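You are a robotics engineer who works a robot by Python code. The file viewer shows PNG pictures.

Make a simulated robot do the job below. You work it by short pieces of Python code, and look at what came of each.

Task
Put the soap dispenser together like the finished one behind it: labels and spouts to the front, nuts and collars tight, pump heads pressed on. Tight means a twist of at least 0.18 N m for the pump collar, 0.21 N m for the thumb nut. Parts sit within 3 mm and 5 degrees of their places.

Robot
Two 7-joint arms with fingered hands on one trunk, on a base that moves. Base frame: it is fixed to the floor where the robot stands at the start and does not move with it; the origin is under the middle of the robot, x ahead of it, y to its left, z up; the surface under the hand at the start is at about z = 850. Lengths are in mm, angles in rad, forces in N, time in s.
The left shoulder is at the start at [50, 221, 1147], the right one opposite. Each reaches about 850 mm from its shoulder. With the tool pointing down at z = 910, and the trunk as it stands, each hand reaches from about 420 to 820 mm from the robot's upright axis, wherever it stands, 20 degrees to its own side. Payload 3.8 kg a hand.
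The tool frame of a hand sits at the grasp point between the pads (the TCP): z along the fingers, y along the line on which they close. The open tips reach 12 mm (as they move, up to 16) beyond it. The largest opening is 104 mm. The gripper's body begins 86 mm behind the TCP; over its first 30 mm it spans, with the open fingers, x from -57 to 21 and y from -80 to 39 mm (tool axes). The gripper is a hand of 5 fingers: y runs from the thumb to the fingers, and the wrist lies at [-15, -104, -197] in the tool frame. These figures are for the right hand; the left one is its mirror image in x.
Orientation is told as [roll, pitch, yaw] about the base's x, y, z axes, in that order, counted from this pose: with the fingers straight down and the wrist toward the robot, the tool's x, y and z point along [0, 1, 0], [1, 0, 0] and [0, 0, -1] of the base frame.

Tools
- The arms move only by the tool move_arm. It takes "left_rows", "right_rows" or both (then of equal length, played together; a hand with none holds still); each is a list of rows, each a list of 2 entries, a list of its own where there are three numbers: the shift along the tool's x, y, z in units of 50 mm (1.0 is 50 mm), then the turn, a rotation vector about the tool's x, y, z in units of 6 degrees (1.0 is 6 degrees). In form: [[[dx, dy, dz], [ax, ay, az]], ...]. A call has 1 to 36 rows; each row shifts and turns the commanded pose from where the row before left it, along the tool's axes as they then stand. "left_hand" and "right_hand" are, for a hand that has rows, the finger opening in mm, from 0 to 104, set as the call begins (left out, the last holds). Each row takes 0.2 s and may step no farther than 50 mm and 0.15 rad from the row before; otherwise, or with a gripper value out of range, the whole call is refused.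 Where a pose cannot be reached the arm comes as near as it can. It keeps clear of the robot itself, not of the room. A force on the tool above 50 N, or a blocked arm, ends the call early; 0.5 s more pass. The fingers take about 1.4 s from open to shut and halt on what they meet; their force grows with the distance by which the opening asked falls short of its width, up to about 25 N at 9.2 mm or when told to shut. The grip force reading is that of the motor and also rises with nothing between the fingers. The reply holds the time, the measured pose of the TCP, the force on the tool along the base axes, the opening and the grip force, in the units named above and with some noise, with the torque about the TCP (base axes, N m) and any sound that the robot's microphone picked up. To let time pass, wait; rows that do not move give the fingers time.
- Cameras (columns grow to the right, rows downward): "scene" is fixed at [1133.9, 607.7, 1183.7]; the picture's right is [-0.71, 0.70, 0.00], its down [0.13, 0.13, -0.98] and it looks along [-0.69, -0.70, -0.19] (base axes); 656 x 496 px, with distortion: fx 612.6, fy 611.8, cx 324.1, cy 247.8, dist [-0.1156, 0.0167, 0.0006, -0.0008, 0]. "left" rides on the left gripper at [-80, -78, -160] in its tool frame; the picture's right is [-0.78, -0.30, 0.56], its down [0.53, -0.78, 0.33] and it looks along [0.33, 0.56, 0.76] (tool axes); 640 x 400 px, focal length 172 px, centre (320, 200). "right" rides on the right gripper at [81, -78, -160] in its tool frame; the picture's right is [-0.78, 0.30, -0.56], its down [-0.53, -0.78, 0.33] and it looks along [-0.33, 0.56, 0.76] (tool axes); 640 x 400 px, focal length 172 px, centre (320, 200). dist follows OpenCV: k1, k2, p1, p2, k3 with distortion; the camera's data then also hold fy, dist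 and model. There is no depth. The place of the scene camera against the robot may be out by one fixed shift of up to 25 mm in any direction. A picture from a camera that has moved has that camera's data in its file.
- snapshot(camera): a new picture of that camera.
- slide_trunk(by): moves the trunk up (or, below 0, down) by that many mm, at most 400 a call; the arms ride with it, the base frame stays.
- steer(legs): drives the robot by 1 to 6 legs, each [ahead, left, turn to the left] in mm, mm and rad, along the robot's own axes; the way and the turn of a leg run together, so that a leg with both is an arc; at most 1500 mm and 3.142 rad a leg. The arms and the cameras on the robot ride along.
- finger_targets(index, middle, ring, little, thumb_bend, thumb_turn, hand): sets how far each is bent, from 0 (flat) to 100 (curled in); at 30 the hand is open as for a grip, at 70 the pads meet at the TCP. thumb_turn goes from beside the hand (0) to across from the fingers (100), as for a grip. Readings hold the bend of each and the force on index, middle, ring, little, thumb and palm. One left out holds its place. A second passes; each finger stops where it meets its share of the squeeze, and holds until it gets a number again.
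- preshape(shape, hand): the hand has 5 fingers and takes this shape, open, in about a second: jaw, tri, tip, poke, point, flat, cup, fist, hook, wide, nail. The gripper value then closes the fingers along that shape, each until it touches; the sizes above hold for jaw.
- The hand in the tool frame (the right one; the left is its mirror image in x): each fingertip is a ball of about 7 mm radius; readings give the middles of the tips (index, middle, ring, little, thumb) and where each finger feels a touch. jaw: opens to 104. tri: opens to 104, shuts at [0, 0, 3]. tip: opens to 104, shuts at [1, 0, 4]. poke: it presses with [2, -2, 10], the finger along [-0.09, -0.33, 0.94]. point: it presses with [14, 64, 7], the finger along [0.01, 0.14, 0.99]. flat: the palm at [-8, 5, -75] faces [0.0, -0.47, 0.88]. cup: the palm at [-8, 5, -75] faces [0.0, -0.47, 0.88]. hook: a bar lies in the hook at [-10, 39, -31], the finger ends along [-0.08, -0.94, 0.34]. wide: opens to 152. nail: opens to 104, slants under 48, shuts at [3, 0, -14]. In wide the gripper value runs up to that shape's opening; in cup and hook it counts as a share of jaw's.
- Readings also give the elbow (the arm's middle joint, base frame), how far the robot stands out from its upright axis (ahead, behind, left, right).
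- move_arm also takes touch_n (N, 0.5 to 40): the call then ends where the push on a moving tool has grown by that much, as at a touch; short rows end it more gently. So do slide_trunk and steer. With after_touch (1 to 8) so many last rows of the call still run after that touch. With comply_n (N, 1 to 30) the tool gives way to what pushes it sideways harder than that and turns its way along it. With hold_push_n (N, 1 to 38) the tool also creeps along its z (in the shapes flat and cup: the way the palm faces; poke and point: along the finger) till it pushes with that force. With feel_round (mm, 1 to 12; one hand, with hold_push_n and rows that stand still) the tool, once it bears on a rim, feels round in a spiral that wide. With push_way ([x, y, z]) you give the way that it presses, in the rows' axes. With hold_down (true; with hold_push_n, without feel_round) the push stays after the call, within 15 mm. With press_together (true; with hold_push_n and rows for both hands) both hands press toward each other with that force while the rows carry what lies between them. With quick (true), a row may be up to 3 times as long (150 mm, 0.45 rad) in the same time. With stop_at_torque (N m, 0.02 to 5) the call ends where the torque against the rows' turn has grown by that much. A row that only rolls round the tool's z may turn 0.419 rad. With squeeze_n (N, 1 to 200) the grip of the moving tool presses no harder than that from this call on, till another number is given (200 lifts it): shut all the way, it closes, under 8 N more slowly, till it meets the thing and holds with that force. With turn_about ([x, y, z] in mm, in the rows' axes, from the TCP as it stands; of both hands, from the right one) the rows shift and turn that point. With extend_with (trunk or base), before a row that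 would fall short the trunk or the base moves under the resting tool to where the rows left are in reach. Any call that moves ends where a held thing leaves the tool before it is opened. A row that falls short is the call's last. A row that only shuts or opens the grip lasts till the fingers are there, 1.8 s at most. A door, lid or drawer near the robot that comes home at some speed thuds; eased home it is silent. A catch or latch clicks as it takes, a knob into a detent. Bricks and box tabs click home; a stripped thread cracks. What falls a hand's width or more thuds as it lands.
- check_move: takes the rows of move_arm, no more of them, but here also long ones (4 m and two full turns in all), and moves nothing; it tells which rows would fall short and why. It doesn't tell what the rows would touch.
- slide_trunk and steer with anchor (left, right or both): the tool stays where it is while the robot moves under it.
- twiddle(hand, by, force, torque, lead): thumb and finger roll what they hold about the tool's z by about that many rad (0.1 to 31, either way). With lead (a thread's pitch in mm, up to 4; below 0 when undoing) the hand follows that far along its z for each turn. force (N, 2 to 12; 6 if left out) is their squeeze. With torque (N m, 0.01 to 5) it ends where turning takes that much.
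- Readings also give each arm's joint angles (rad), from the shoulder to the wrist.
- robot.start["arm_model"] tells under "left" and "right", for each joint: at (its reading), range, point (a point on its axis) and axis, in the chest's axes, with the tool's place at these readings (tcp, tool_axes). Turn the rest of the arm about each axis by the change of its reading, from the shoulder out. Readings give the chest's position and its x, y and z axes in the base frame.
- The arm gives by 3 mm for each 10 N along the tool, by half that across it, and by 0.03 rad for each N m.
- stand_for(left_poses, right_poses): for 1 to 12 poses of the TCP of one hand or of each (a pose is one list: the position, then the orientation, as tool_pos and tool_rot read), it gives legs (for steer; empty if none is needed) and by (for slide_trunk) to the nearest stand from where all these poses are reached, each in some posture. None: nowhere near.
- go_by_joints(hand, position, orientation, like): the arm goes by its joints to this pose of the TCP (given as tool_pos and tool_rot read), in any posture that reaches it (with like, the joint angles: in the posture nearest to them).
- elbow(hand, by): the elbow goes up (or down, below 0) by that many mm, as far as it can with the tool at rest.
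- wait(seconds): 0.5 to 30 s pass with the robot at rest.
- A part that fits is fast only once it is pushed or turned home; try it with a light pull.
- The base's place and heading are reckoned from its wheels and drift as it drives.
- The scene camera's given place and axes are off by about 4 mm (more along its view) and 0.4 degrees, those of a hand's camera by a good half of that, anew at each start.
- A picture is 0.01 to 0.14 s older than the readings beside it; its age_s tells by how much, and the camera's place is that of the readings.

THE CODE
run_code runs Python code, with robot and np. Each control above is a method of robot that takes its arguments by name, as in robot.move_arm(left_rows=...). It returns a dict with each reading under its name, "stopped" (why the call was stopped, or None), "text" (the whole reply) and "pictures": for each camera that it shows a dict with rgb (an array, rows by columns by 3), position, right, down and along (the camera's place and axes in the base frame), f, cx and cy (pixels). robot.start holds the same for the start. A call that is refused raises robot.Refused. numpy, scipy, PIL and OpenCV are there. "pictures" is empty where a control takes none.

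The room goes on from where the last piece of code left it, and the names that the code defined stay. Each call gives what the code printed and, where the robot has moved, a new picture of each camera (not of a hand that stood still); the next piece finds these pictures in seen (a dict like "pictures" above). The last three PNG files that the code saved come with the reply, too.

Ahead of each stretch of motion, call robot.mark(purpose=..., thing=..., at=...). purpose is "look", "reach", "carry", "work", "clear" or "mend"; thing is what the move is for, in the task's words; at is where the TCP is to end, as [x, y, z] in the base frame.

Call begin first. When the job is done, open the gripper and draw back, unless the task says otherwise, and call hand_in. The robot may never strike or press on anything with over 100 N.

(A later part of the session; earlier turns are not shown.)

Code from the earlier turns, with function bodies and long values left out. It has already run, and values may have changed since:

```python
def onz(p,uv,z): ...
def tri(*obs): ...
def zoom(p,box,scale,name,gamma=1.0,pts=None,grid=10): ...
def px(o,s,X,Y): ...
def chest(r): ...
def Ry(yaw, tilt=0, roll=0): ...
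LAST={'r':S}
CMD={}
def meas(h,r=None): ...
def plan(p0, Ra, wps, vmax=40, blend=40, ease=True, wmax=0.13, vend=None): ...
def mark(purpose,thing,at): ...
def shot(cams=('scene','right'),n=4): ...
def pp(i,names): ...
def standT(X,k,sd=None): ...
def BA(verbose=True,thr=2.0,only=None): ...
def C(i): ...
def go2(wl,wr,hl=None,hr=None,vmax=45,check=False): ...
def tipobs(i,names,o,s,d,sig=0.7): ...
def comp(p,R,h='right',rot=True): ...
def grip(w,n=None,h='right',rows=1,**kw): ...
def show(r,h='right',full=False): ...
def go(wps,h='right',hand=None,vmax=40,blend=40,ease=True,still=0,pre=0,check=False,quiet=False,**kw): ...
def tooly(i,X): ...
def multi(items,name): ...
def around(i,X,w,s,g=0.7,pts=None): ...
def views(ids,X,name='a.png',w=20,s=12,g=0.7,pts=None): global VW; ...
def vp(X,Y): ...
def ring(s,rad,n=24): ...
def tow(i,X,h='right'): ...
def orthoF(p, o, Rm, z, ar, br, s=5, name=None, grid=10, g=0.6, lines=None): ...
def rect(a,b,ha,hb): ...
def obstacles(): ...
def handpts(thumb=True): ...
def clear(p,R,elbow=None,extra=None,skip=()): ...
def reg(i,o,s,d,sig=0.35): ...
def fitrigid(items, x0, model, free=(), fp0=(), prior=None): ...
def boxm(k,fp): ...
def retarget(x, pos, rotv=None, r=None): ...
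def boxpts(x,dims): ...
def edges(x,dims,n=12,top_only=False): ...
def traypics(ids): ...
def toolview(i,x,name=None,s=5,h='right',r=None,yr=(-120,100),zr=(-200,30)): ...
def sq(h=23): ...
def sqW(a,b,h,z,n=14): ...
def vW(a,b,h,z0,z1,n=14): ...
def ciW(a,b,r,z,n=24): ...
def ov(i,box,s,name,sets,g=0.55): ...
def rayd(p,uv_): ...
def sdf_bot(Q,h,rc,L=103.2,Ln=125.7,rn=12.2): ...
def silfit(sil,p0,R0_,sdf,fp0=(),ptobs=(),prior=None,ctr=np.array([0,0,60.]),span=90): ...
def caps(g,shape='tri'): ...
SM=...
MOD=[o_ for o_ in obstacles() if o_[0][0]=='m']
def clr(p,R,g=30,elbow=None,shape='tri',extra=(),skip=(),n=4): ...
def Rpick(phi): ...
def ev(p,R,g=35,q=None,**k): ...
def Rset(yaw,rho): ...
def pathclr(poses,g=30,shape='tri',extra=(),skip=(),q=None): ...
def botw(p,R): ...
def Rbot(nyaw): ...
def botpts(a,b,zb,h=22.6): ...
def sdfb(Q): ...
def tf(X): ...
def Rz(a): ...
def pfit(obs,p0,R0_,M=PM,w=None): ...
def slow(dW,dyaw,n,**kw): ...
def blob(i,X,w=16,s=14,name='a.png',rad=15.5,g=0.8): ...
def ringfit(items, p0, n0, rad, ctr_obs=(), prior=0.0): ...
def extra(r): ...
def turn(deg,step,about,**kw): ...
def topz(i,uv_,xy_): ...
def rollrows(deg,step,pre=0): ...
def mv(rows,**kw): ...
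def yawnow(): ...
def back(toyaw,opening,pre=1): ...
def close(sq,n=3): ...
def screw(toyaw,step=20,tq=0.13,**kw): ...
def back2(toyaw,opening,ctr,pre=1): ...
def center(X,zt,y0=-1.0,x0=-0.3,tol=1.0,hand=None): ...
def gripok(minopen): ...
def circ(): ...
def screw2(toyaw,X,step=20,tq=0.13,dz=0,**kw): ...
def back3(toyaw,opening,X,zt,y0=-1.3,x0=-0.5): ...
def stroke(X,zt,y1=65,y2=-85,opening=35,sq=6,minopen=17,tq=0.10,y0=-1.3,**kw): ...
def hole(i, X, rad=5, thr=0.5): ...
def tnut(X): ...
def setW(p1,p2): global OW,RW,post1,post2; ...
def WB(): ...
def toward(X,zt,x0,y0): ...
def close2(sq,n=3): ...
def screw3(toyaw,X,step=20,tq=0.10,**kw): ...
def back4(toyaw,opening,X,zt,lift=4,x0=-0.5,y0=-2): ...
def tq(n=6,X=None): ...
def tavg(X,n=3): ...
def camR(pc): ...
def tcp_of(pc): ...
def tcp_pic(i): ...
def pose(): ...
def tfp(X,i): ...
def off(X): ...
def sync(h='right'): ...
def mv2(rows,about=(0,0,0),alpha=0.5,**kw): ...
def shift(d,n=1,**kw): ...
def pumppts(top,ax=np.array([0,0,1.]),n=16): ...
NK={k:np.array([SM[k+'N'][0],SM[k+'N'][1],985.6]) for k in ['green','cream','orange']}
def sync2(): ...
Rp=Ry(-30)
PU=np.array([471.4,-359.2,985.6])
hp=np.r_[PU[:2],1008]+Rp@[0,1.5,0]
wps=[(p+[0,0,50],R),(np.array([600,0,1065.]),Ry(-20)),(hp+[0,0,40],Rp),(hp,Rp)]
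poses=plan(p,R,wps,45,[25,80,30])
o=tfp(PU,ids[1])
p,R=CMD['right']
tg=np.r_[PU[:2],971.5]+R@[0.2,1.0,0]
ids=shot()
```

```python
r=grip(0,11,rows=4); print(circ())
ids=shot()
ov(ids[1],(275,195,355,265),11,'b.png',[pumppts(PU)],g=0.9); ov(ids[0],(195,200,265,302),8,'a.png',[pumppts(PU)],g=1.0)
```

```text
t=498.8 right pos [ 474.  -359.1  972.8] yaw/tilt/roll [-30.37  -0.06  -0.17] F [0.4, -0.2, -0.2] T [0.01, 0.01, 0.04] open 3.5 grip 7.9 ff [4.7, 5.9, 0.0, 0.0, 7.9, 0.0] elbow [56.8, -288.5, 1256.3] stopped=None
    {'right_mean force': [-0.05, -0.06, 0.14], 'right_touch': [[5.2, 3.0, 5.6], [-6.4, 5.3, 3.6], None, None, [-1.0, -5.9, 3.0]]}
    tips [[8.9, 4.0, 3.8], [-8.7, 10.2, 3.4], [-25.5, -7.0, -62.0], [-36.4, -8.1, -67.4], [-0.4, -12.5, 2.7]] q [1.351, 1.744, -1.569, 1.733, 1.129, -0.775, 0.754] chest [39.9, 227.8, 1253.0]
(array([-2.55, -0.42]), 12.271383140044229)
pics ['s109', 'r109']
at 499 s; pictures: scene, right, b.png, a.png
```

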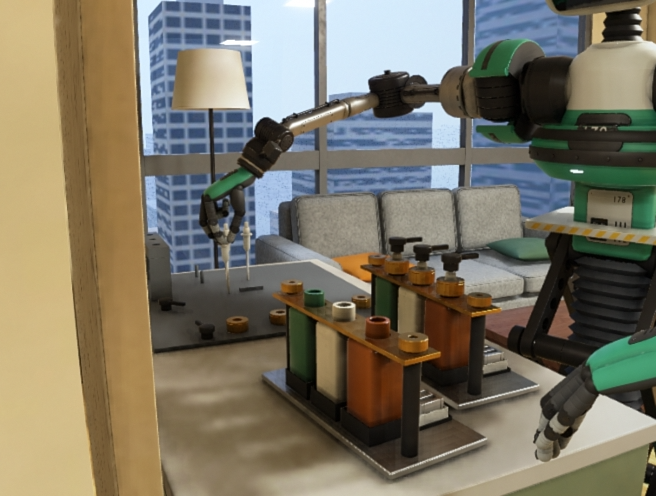

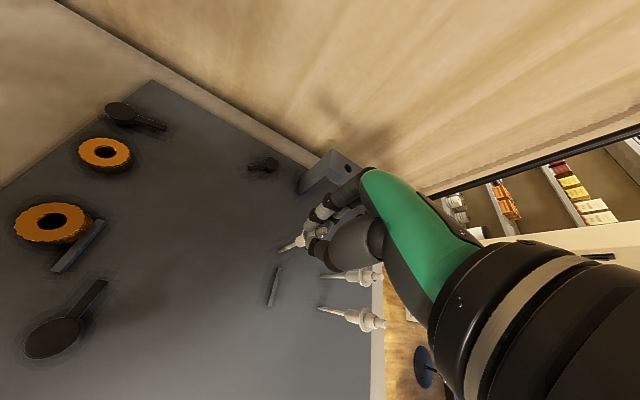

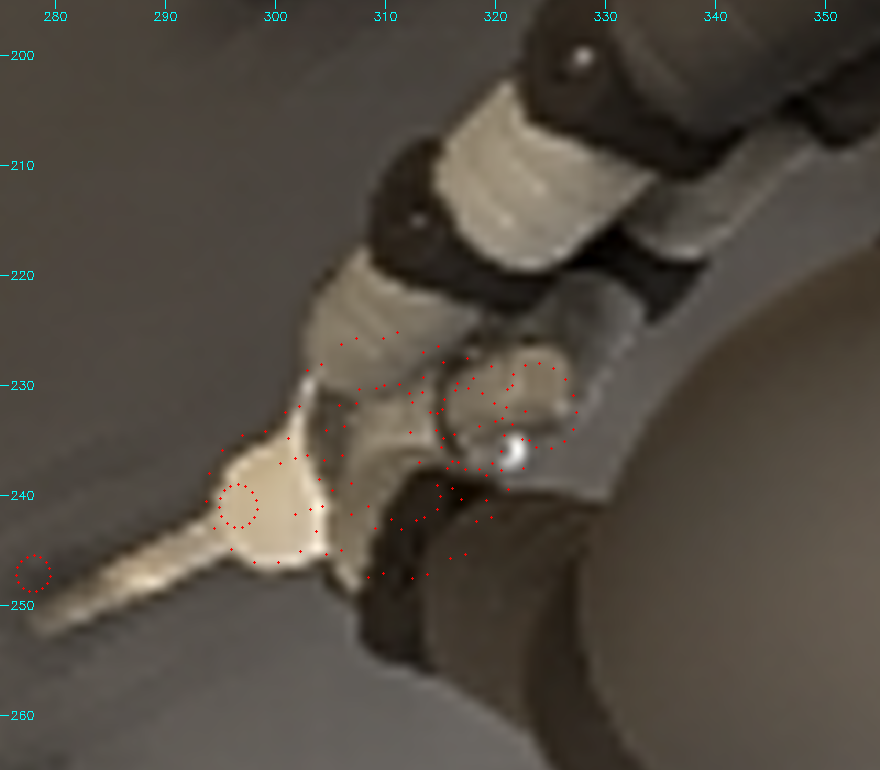

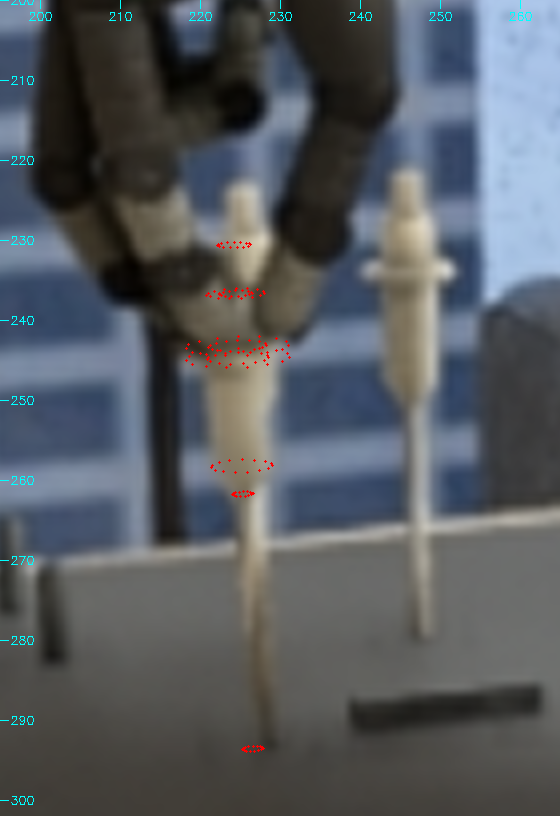

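```python
SM.pop('pump1',None); p,R=CMD['right']; R2=Ry(-20); NO=NK['orange']
h2=np.r_[NO[:2],1118]+R2@[2.0,3.0,0]
wps=[(p+[0,0,60],R),(np.array([560,-150,1130.]),Ry(-26)),(h2+[0,0,22],R2),(h2,R2)]
poses=go(wps,blend=[35,90,20],check=True); pathclr(poses,14,extra=[((0,0,0),(0,-4,114),4)],skip=('mat',))
robot.mark(purpose='carry',thing='pump',at=[float(NO[0]),float(NO[1]),999.])
r=go(wps,blend=[35,90,20],vmax=38); print(circ(),r['right_fingertips'])
ids=shot(('scene','right','left'))
zoom(C(ids[0]),(340,180,420,345),6,'a.png',gamma=0.9); zoom(C(ids[1]),(255,205,345,275),10,'b.png',gamma=0.9); zoom(C(ids[2]),(130,0,280,120),6,'c.png',gamma=0.8)
```

```text
20 every row is in reach
margin 0.52 [('orangeN', 14), ('post1', 32), ('greenN', 33), ('creamN', 35), ('orange', 37), ('post2', 41), ('cream', 51)]
t=500.8 right pos [ 523.3 -242.6 1088.3] yaw/tilt/roll [-27.96  -0.11   0.06] F [0.0, -0.4, -0.4] T [-0.01, -0.01, 0.02] open 0.0 grip 6.1 ff [0.1, 0.0, 0.0, 0.1, 0.1, 0.0] elbow [104.3, -286.7, 1252.8] stopped=stopped in row 8 (right hand): the held thing left the tool; the commanded pose is now the measured one
    {'heard': 'thud, thud'}
    cmd-meas [-1.5  1.2 -1.3] [-0.04  0.13  0.05] rows 21
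(array([0.25, 2.  ]), 9.307248619194834) [[9.4, 3.7, 4.2], [-8.9, 3.7, 3.4], [-25.0, -7.2, -56.4], [-36.0, -7.5, -62.0], [-0.2, -7.3, 3.6]]
pics ['s110', 'r110', 'l110']
at 501 s; pictures: scene, right, a.png, b.png, c.png
```

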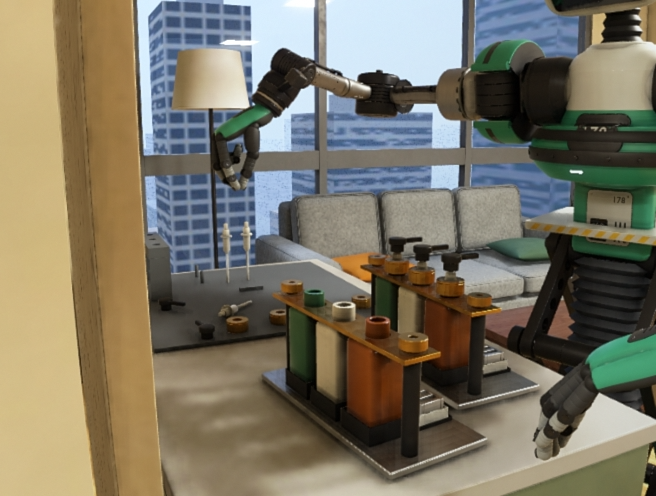

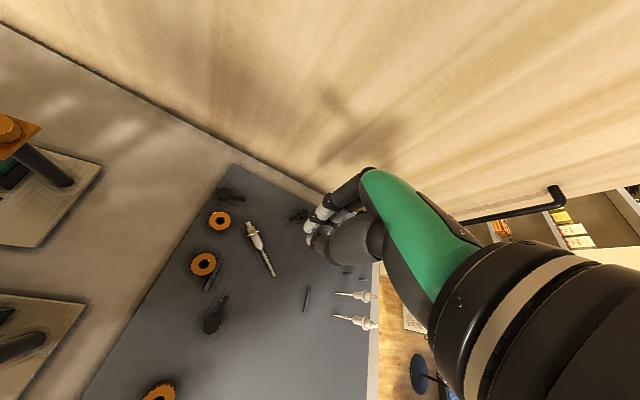

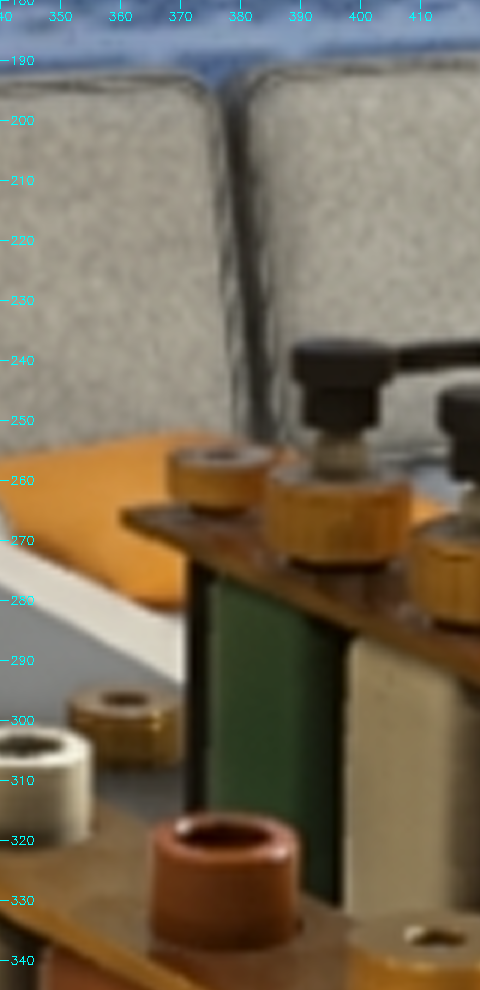

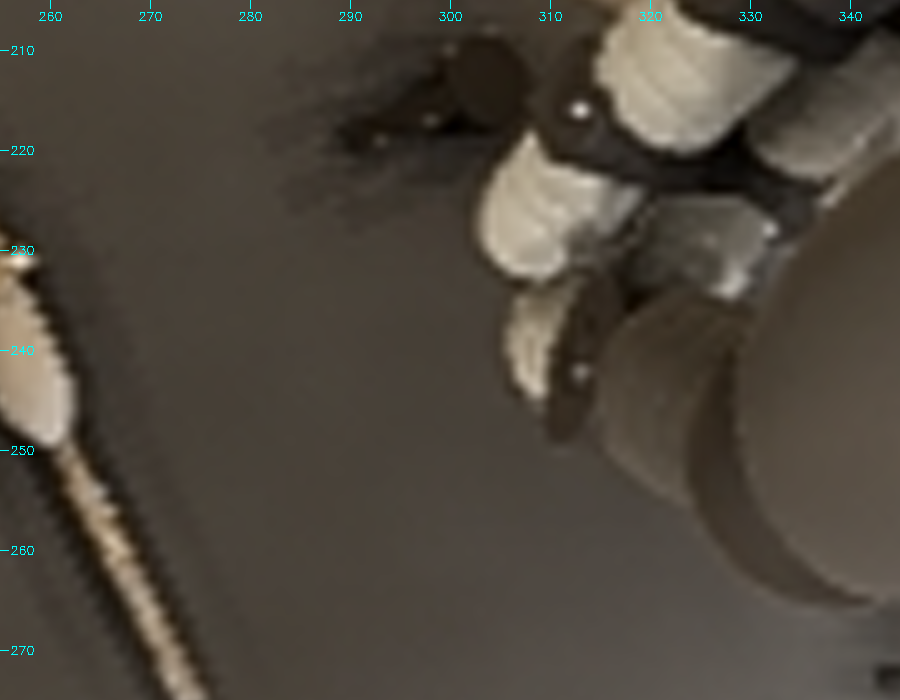

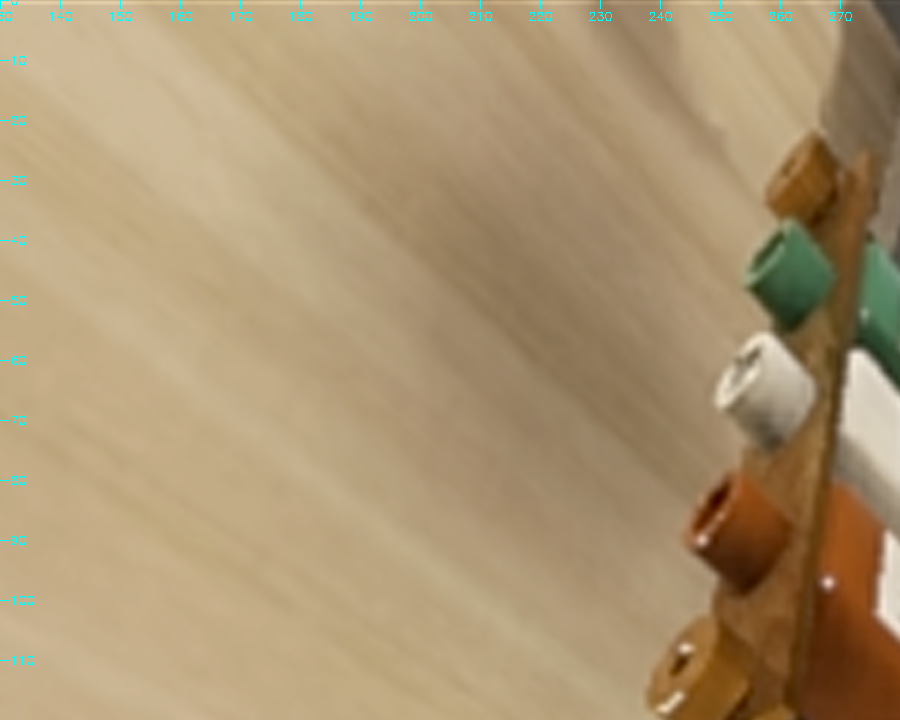

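```python
zoom(C('r110'),(190,175,320,305),7,'a.png',gamma=0.8); zoom(C('r110'),(322,275,392,345),12,'b.png',gamma=0.9); zoom(C('s110'),(190,285,290,345),10,'c.png',gamma=0.8)
print(MOD)
```

```text
[('mhead', array([463.86,  63.34]), 13, 1023.5), ('mcollar', array([463.86,  63.34]), 19.5, 992), ('mspout', array([445.04,  70.12]), 5, 1021), ('mspout', array([430.93,  75.2 ]), 5, 1021), ('mspout', array([418.7 ,  79.61]), 5, 1021), ('mhead', array([486.23, 125.43]), 13, 1023.5), ('mcollar', array([486.23, 125.43]), 19.5, 992), ('mspout', array([467.41, 132.21]), 5, 1021), ('mspout', array([453.3 , 137.29]), 5, 1021), ('mspout', array([441.07, 141.7 ]), 5, 1021), ('mhead', array([508.6 , 187.52]), 13, 1023.5), ('mcollar', array([508.6 , 187.52]), 19.5, 992), ('mspout', array([489.78, 194.3 ]), 5, 1021), ('mspout', array([475.67, 199.39]), 5, 1021), ('mspout', array([463.44, 203.79]), 5, 1021), ('mnut', array([443.86,   7.83]), 16, 986), ('mnut', array([528.59, 243.03]), 16, 986), ('mplate', array([445.55,  12.53]), 24, 970), ('mplate', array([450.64,  26.65]), 24, 970), ('mplate', array([455.72,  40.76]), 24, 970), ('mplate', array([460.81,  54.87]), 24, 970), ('mplate', array([465.89,  68.98]), 24, 970), ('mplate', array([470.97,  83.1 ]), 24, 970), ('mplate', array([476.06,  97.21]), 24, 970), ('mplate', array([481.14, 111.32]), 24, 970), ('mplate', array([486.23, 125.43]), 24, 970), ('mplate', array([491.31, 139.54]), 24, 970), ('mplate', array([496.39, 153.66]), 24, 970), ('mplate', array([501.48, 167.77]), 24, 970), ('mplate', array([506.56, 181.88]), 24, 970), ('mplate', array([511.65, 195.99]), 24, 970), ('mplate', array([516.73, 210.1 ]), 24, 970), ('mplate', array([521.81, 224.22]), 24, 970), ('mplate', array([526.9 , 238.33]), 24, 970)]
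at 501 s; pictures: a.png, b.png, c.png
```

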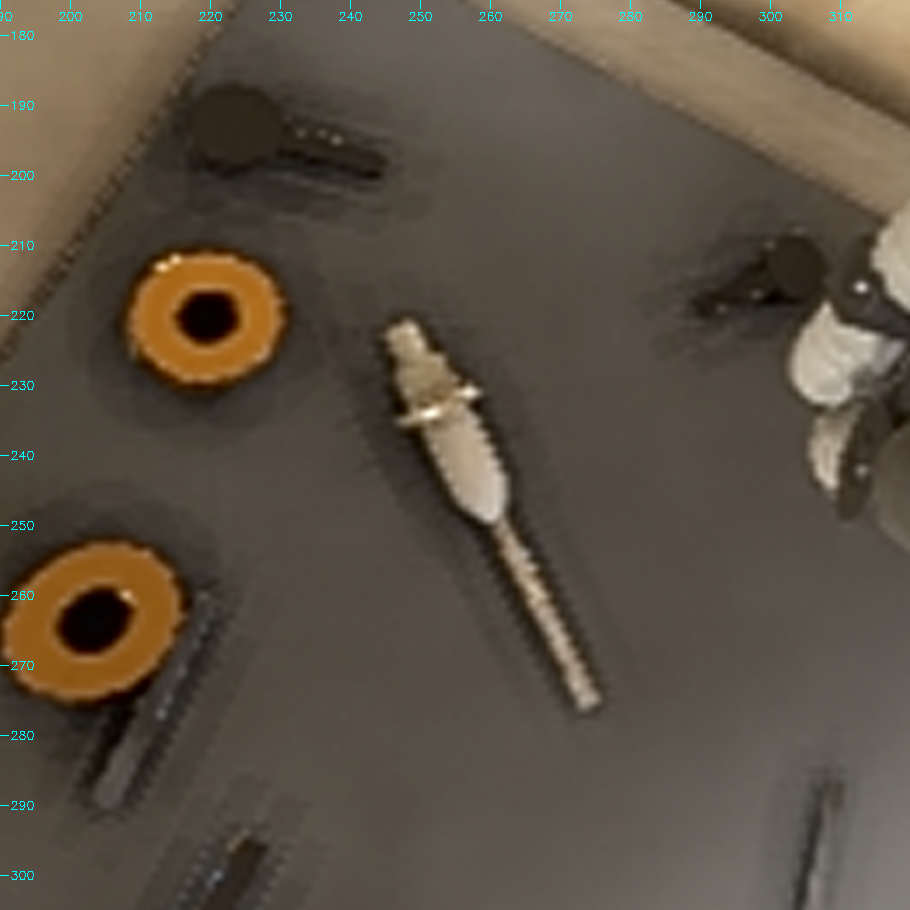

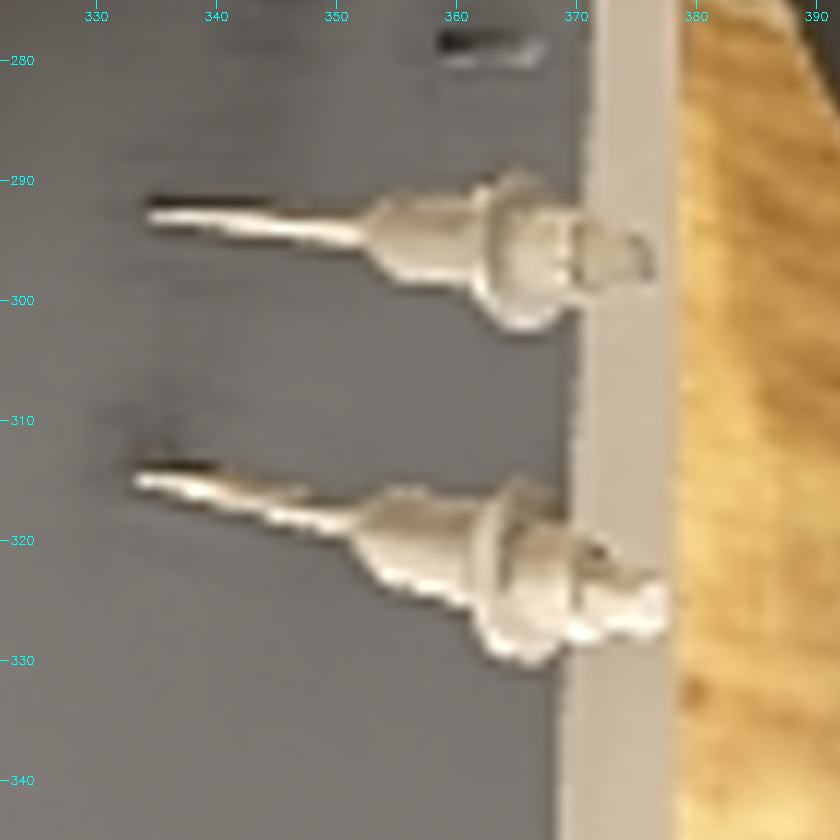

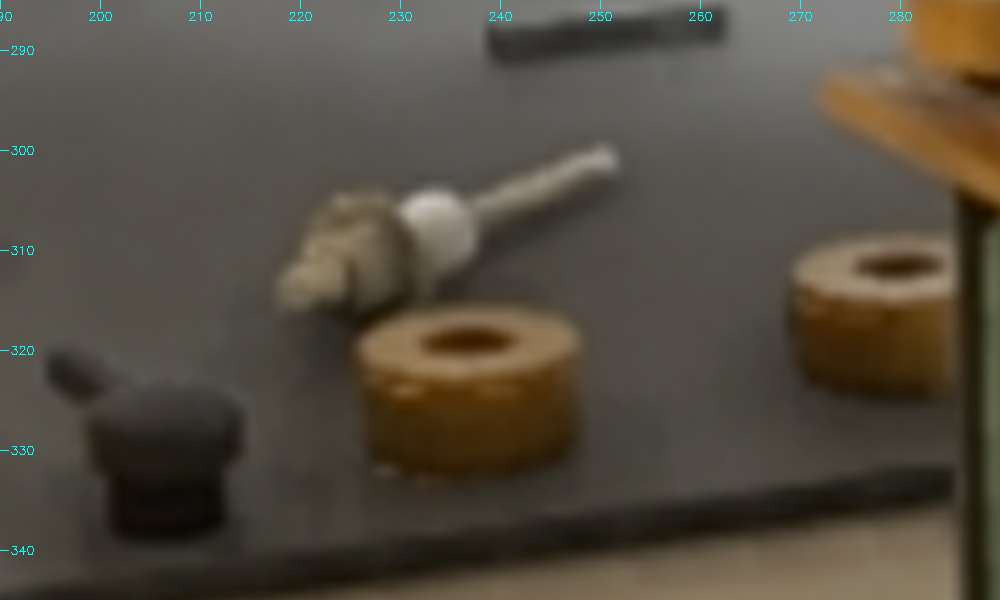

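```python
A_,e=tri((C('r110'),(247.4,221.3)),(C('s110'),(219.4,314))); B_,e2=tri((C('r110'),(274,275.6)),(C('s110'),(250.5,301))); print(A_,e,B_,e2,np.linalg.norm(A_-B_),np.degrees(np.arctan2(*(B_-A_)[[1,0]])))
ob=(322,275)
print('p2',tri((C('r110'),px(ob,12,640,258)),(C('s110'),(225.2,223.2))),onz(C('r110'),px(ob,12,152,212),858.7))
print('p3',tri((C('r110'),px(ob,12,655,607)),(C('s110'),(245.9,221.6))),onz(C('r110'),px(ob,12,140,477),858.7))
for nm,u in [('colA',(219.5,220)),('colB',(203.5,263.3))]: print(nm,onz(C('r110'),u,876))
ch=chest(LAST['r']); q0=np.array(LAST['r']['right_joint angles'])
for yw in [-80,-90,-100,-107,-115]:
    print(yw,ev(np.r_[SM['pump3'][:2],943.5],Ry(yw),42,skip=('pump3',))[1])
for yw in [-30,-60]: print(yw,ev(np.r_[SM['pump2'][:2],943.5],Ry(yw),42,skip=('pump3','pump2'))[1])
ids=shot(('scene',)); zoom(C(ids[0]),(190,285,290,345),10,'c.png',gamma=0.8)
```

```text
[ 586.7 -217.5  873.2] [0.5, 0.5] [ 474.5 -277.4  860.8] [0.0, 0.0] 127.79127513253793 -151.9036641146587
p2 (array([ 415.7, -435.2,  985.8]), [0.3, 0.3]) [ 414.21 -434.19  858.7 ]
p3 (array([ 370. , -424.1,  985.3]), [0.4, 0.4]) [ 368.84 -423.06  858.7 ]
colA [ 587.21 -166.63  876.  ]
colB [ 510.71 -148.61  876.  ]
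-80 (0.0, 0.0, 'mg', 0.7, 1, 'elb', array([  57., -281., 1304.]), [('pump2', 17), ('mat', 73), ('rack', 128), ('headC', 206)])
-90 (0.0, 0.0, 'mg', 0.74, 1, 'elb', array([  71., -283., 1300.]), [('pump2', 23), ('mat', 73), ('rack', 136), ('headC', 204)])
-100 (0.0, 0.01, 'mg', 0.75, 5, 'elb', array([  88., -283., 1298.]), [('pump2', 30), ('mat', 73), ('rack', 145), ('wall', 191)])
-107 (0.0, 0.01, 'mg', 0.67, 5, 'elb', array([  99., -283., 1293.]), [('pump2', 34), ('mat', 73), ('rack', 151), ('wall', 180)])
-115 (0.0, 0.01, 'mg', 0.59, 5, 'elb', array([ 111., -283., 1288.]), [('pump2', 34), ('mat', 73), ('rack', 146), ('wall', 168)])
-30 (0.0, 0.0, 'mg', 0.71, 1, 'elb', array([  53., -282., 1300.]), [('rack', 65), ('mat', 73), ('headB', 173), ('wall', 175)])
-60 (0.0, 0.0, 'mg', 0.75, 1, 'elb', array([  68., -284., 1295.]), [('rack', 72), ('mat', 73), ('wall', 182), ('headB', 193)])
pics ['s111']
at 501 s; pictures: c.png
```

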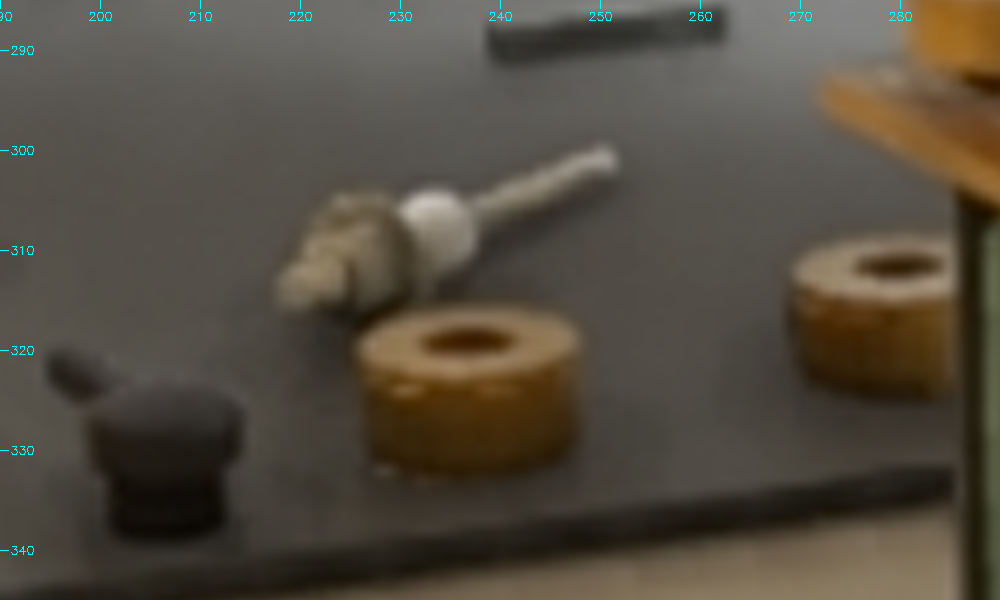

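```python
sync2(); p,R=CMD['right']; Rp=Ry(-100); PU=np.array([369.8,-423.4,985.6]); SM['pump3']=(PU[0],PU[1],13,987); SM['pump2']=(415.4,-434.6,13,987)
hp=np.r_[PU[:2],1010]
wps=[(hp+[0,0,45],Rp),(hp,Rp)]
poses=plan(p,R,wps,42,[35]); pathclr(poses,28)
robot.mark(purpose='reach',thing='pump',at=[float(PU[0]),float(PU[1]),943.5])
go(wps,hand=42,vmax=42,blend=[35])
ids=shot()
ov(ids[1],(255,185,365,275),9,'b.png',[pumppts(PU)],g=0.9); ov(ids[0],(205,190,275,302),8,'a.png',[pumppts(PU)],g=1.0); print(tfp(PU,ids[1]))
```

```text
margin 0.55 [('pump3', 17), ('pump2', 30), ('mat', 140), ('rack', 145), ('wall', 153), ('colB', 211), ('headC', 214)]
t=503.9 right pos [ 369.4 -421.2 1008.3] yaw/tilt/roll [-99.87   0.11  -0.06] F [0.6, -0.1, 0.5] T [0.06, 0.02, 0.01] open 39.9 grip 0.2 ff [0.0, 0.1, 0.1, 0.0, 0.0, 0.0] elbow [46.4, -285.0, 1259.2] stopped=None
    cmd-meas [ 0.4 -2.2  1.7] [-0.12 -0.04 -0.13] rows 13
pics ['s112', 'r112']
[ 1.2  1.6 21.7]
at 504 s; pictures: scene, right, b.png, a.png
```

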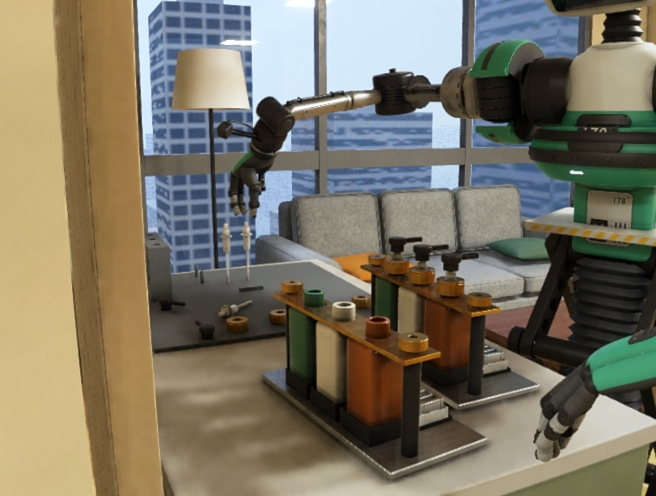

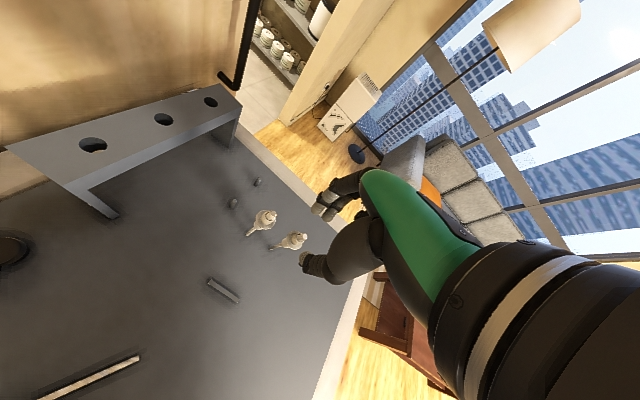

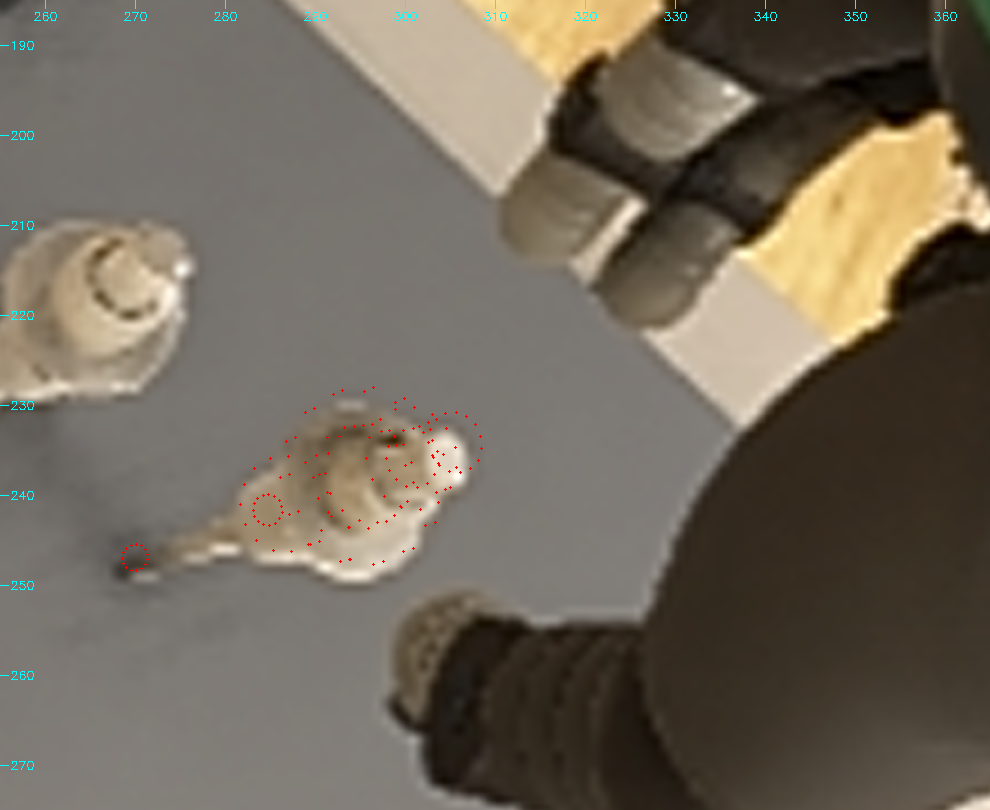

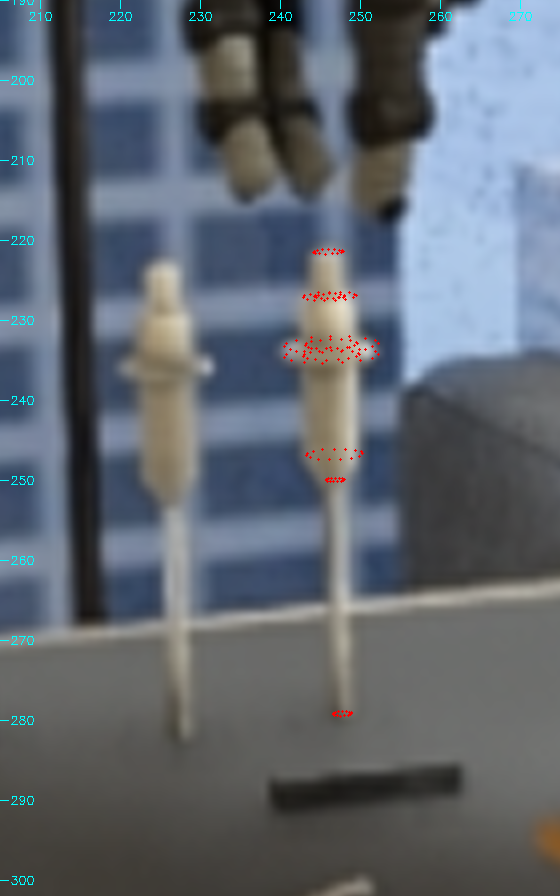

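```python
X1=onz(C('r112'),(304.3,236.0),985.4); X2=onz(C('r112'),(294.0,239.5),959); X3=onz(C('r112'),(269,248.4),858.7); print(X1,X2,X3)
PU[:2]=(X1[:2]+X2[:2])/2; CMD['right']=tcp_pic('r112'); p,R=CMD['right']; print(tfp(PU,'r112'))
tg=np.r_[PU[:2],0]-R@[0,0.8,0]; tg[2]=943.8
go([(np.r_[tg[:2],998],R),(tg,R)],vmax=22,blend=6)
ids=shot()
ov(ids[1],(285,190,365,270),10,'b.png',[pumppts(PU)],g=0.9); ov(ids[0],(205,200,275,302),8,'a.png',[pumppts(PU)],g=1.0); print(tfp(PU,ids[1]),LAST['r']['right_fingertips'])
```

```text
[ 370.83 -420.78  985.4 ] [ 371.33 -420.53  959.  ] [ 370.59 -420.56  858.7 ]
[ 2.  -1.3 21.8]
t=505.1 right pos [ 372.8 -421.7  945.6] yaw/tilt/roll [-99.87   0.11  -0.17] F [-0.4, -0.3, 0.1] T [0.0, -0.03, -0.02] open 39.9 grip 0.1 ff [0.0, 0.0, 0.1, 0.0, 0.0, 0.0] elbow [68.0, -285.3, 1253.4] stopped=None
    cmd-meas [-1.6  1.8 -1.8] [ 0.08 -0.1   0.02] rows 5
pics ['s113', 'r113']
[ -2.2  -0.5 -40.2] [[8.6, 28.7, 4.3], [-8.6, 28.2, 4.8], [-25.2, -7.1, -56.0], [-36.0, -7.5, -62.0], [0.0, -29.1, 3.0]]
at 505 s; pictures: scene, right, b.png, a.png
```

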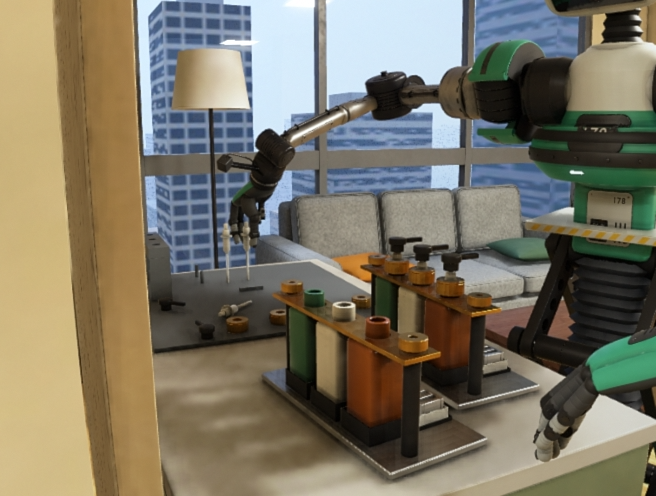

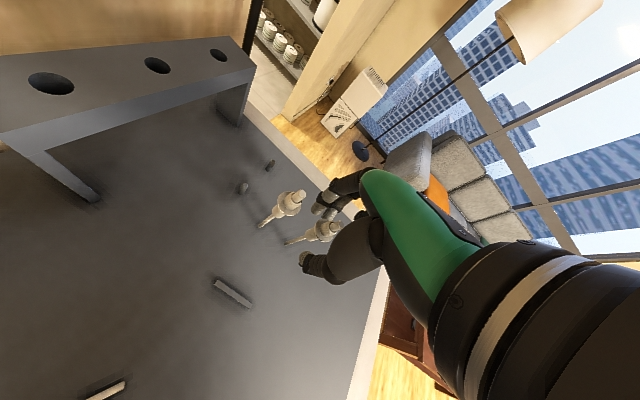

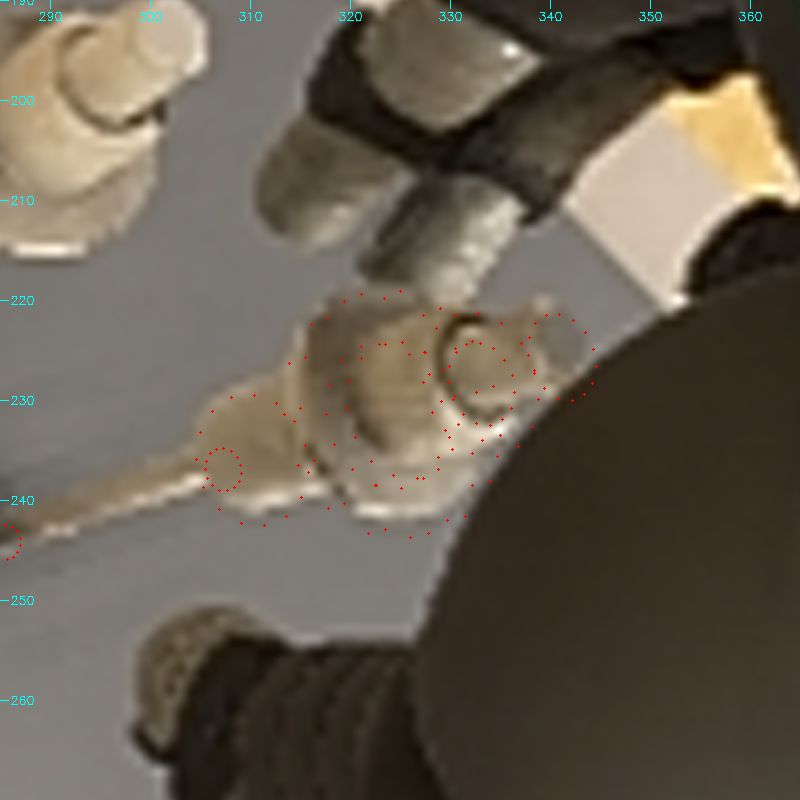

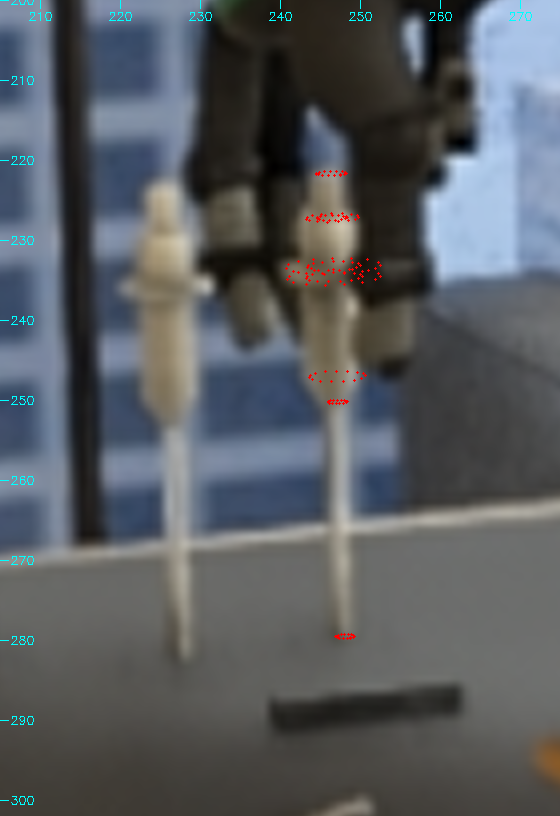

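```python
r=grip(7.5,8,rows=5); print(circ())
ids=shot()
ov(ids[1],(275,190,365,270),9,'b.png',[pumppts(PU)],g=0.9); ov(ids[0],(205,200,275,302),8,'a.png',[pumppts(PU)],g=1.0)
```

```text
t=507.6 right pos [ 372.8 -421.8  945.5] yaw/tilt/roll [-99.87   0.11  -0.06] F [-0.7, 0.2, -0.3] T [0.0, -0.01, 0.0] open 7.8 grip 3.2 ff [1.4, 2.1, 0.0, 0.0, 3.7, 0.1] elbow [65.0, -285.1, 1250.8] stopped=None
    {'right_mean force': [0.16, -0.13, -0.06], 'right_touch': [[5.1, 5.6, 3.5], [-5.3, 6.8, 3.7], None, None, [0.5, -4.4, 3.1]]}
    tips [[9.1, 9.9, 3.9], [-9.5, 10.9, 3.5], [-24.7, -4.2, -62.5], [-37.2, -6.2, -68.8], [-0.1, -10.5, 2.3]] q [1.279, 1.719, -1.571, 1.721, 0.927, -1.398, 1.911] chest [39.7, 228.4, 1250.9]
(array([-0.65,  2.02]), 12.534814791213488)
pics ['s114', 'r114']
at 508 s; pictures: scene, right, b.png, a.png
```

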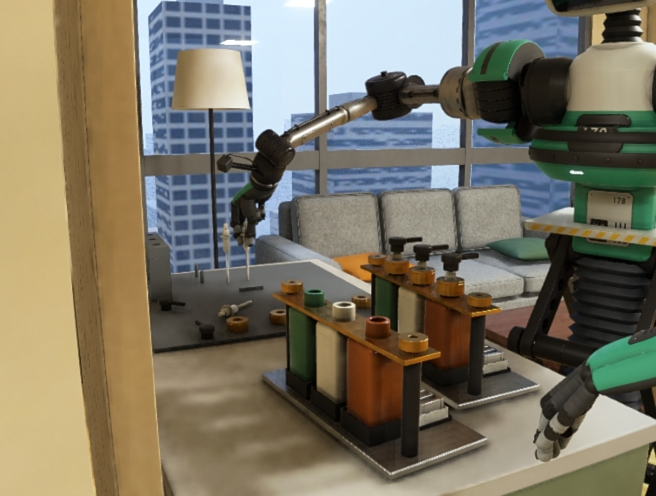

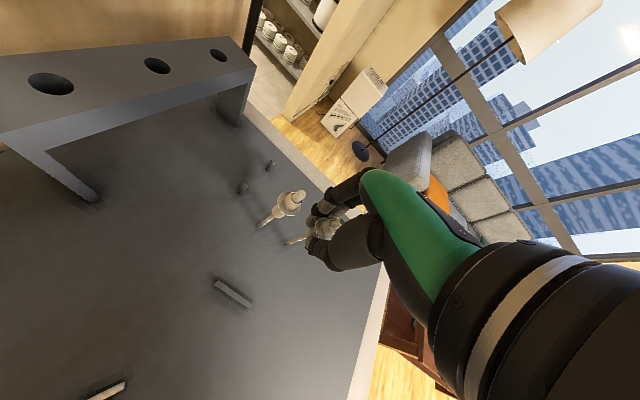

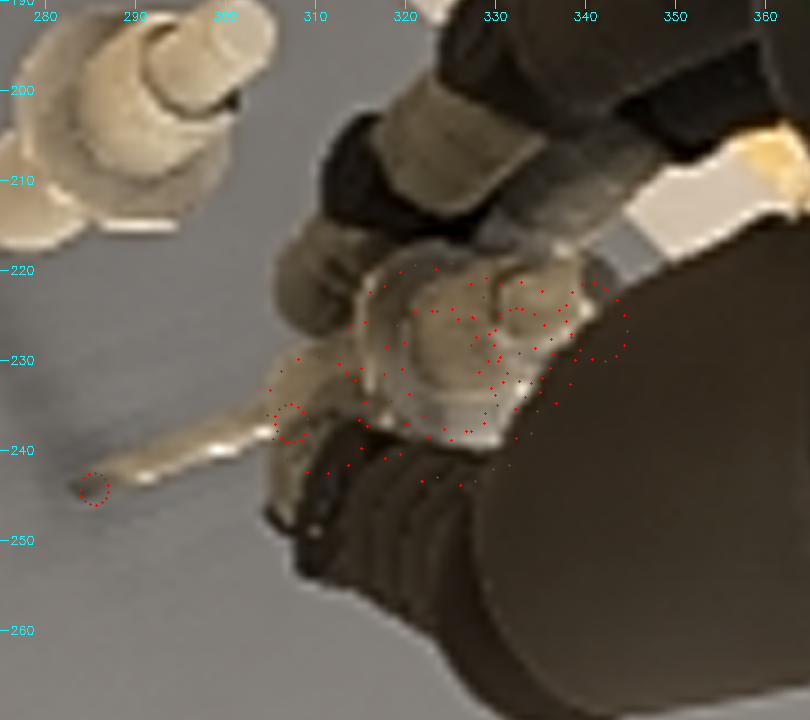

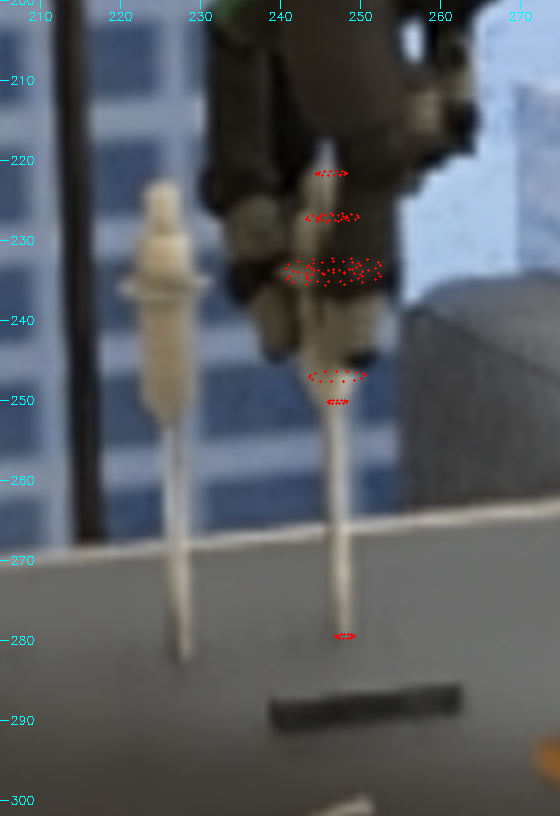

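```python
NO=NK['orange']; robot.mark(purpose='carry',thing='pump',at=[float(NO[0]),float(NO[1]),1000.])
p,R=CMD['right']; r=go([(p+[0,4,25],R)],vmax=12); print(circ(),r['right_fingertips'],r['right_touch'] if 'right_touch' in r else '')
ids=shot(); dP=np.array([0,4,25.])
ov(ids[1],(275,190,365,270),9,'b.png',[pumppts(PU+dP)],g=0.9); ov(ids[0],(205,190,275,292),8,'a.png',[pumppts(PU+dP)],g=1.0)
```

```text
t=509.1 right pos [ 372.6 -418.5  971.4] yaw/tilt/roll [-99.87   0.11  -0.06] F [0.1, 0.0, -0.1] T [-0.02, 0.0, 0.01] open 8.4 grip 1.0 ff [0.6, 0.7, 0.0, 0.1, 1.0, 0.0] elbow [58.5, -284.8, 1258.4] stopped=None
    cmd-meas [-1.4  2.6 -2.6] [0.1  0.01 0.02] rows 5
(array([-0.72,  0.79]), 13.393020803293195) [[9.1, 9.9, 3.9], [-9.5, 10.9, 3.5], [-25.2, -6.6, -58.7], [-36.7, -7.9, -63.8], [-0.4, -12.6, 2.9]] [[3.7, 5.7, 3.4], [-5.8, 5.6, 3.8], None, None, [0.6, -6.1, 2.9]]
pics ['s115', 'r115']
at 509 s; pictures: scene, right, b.png, a.png
```

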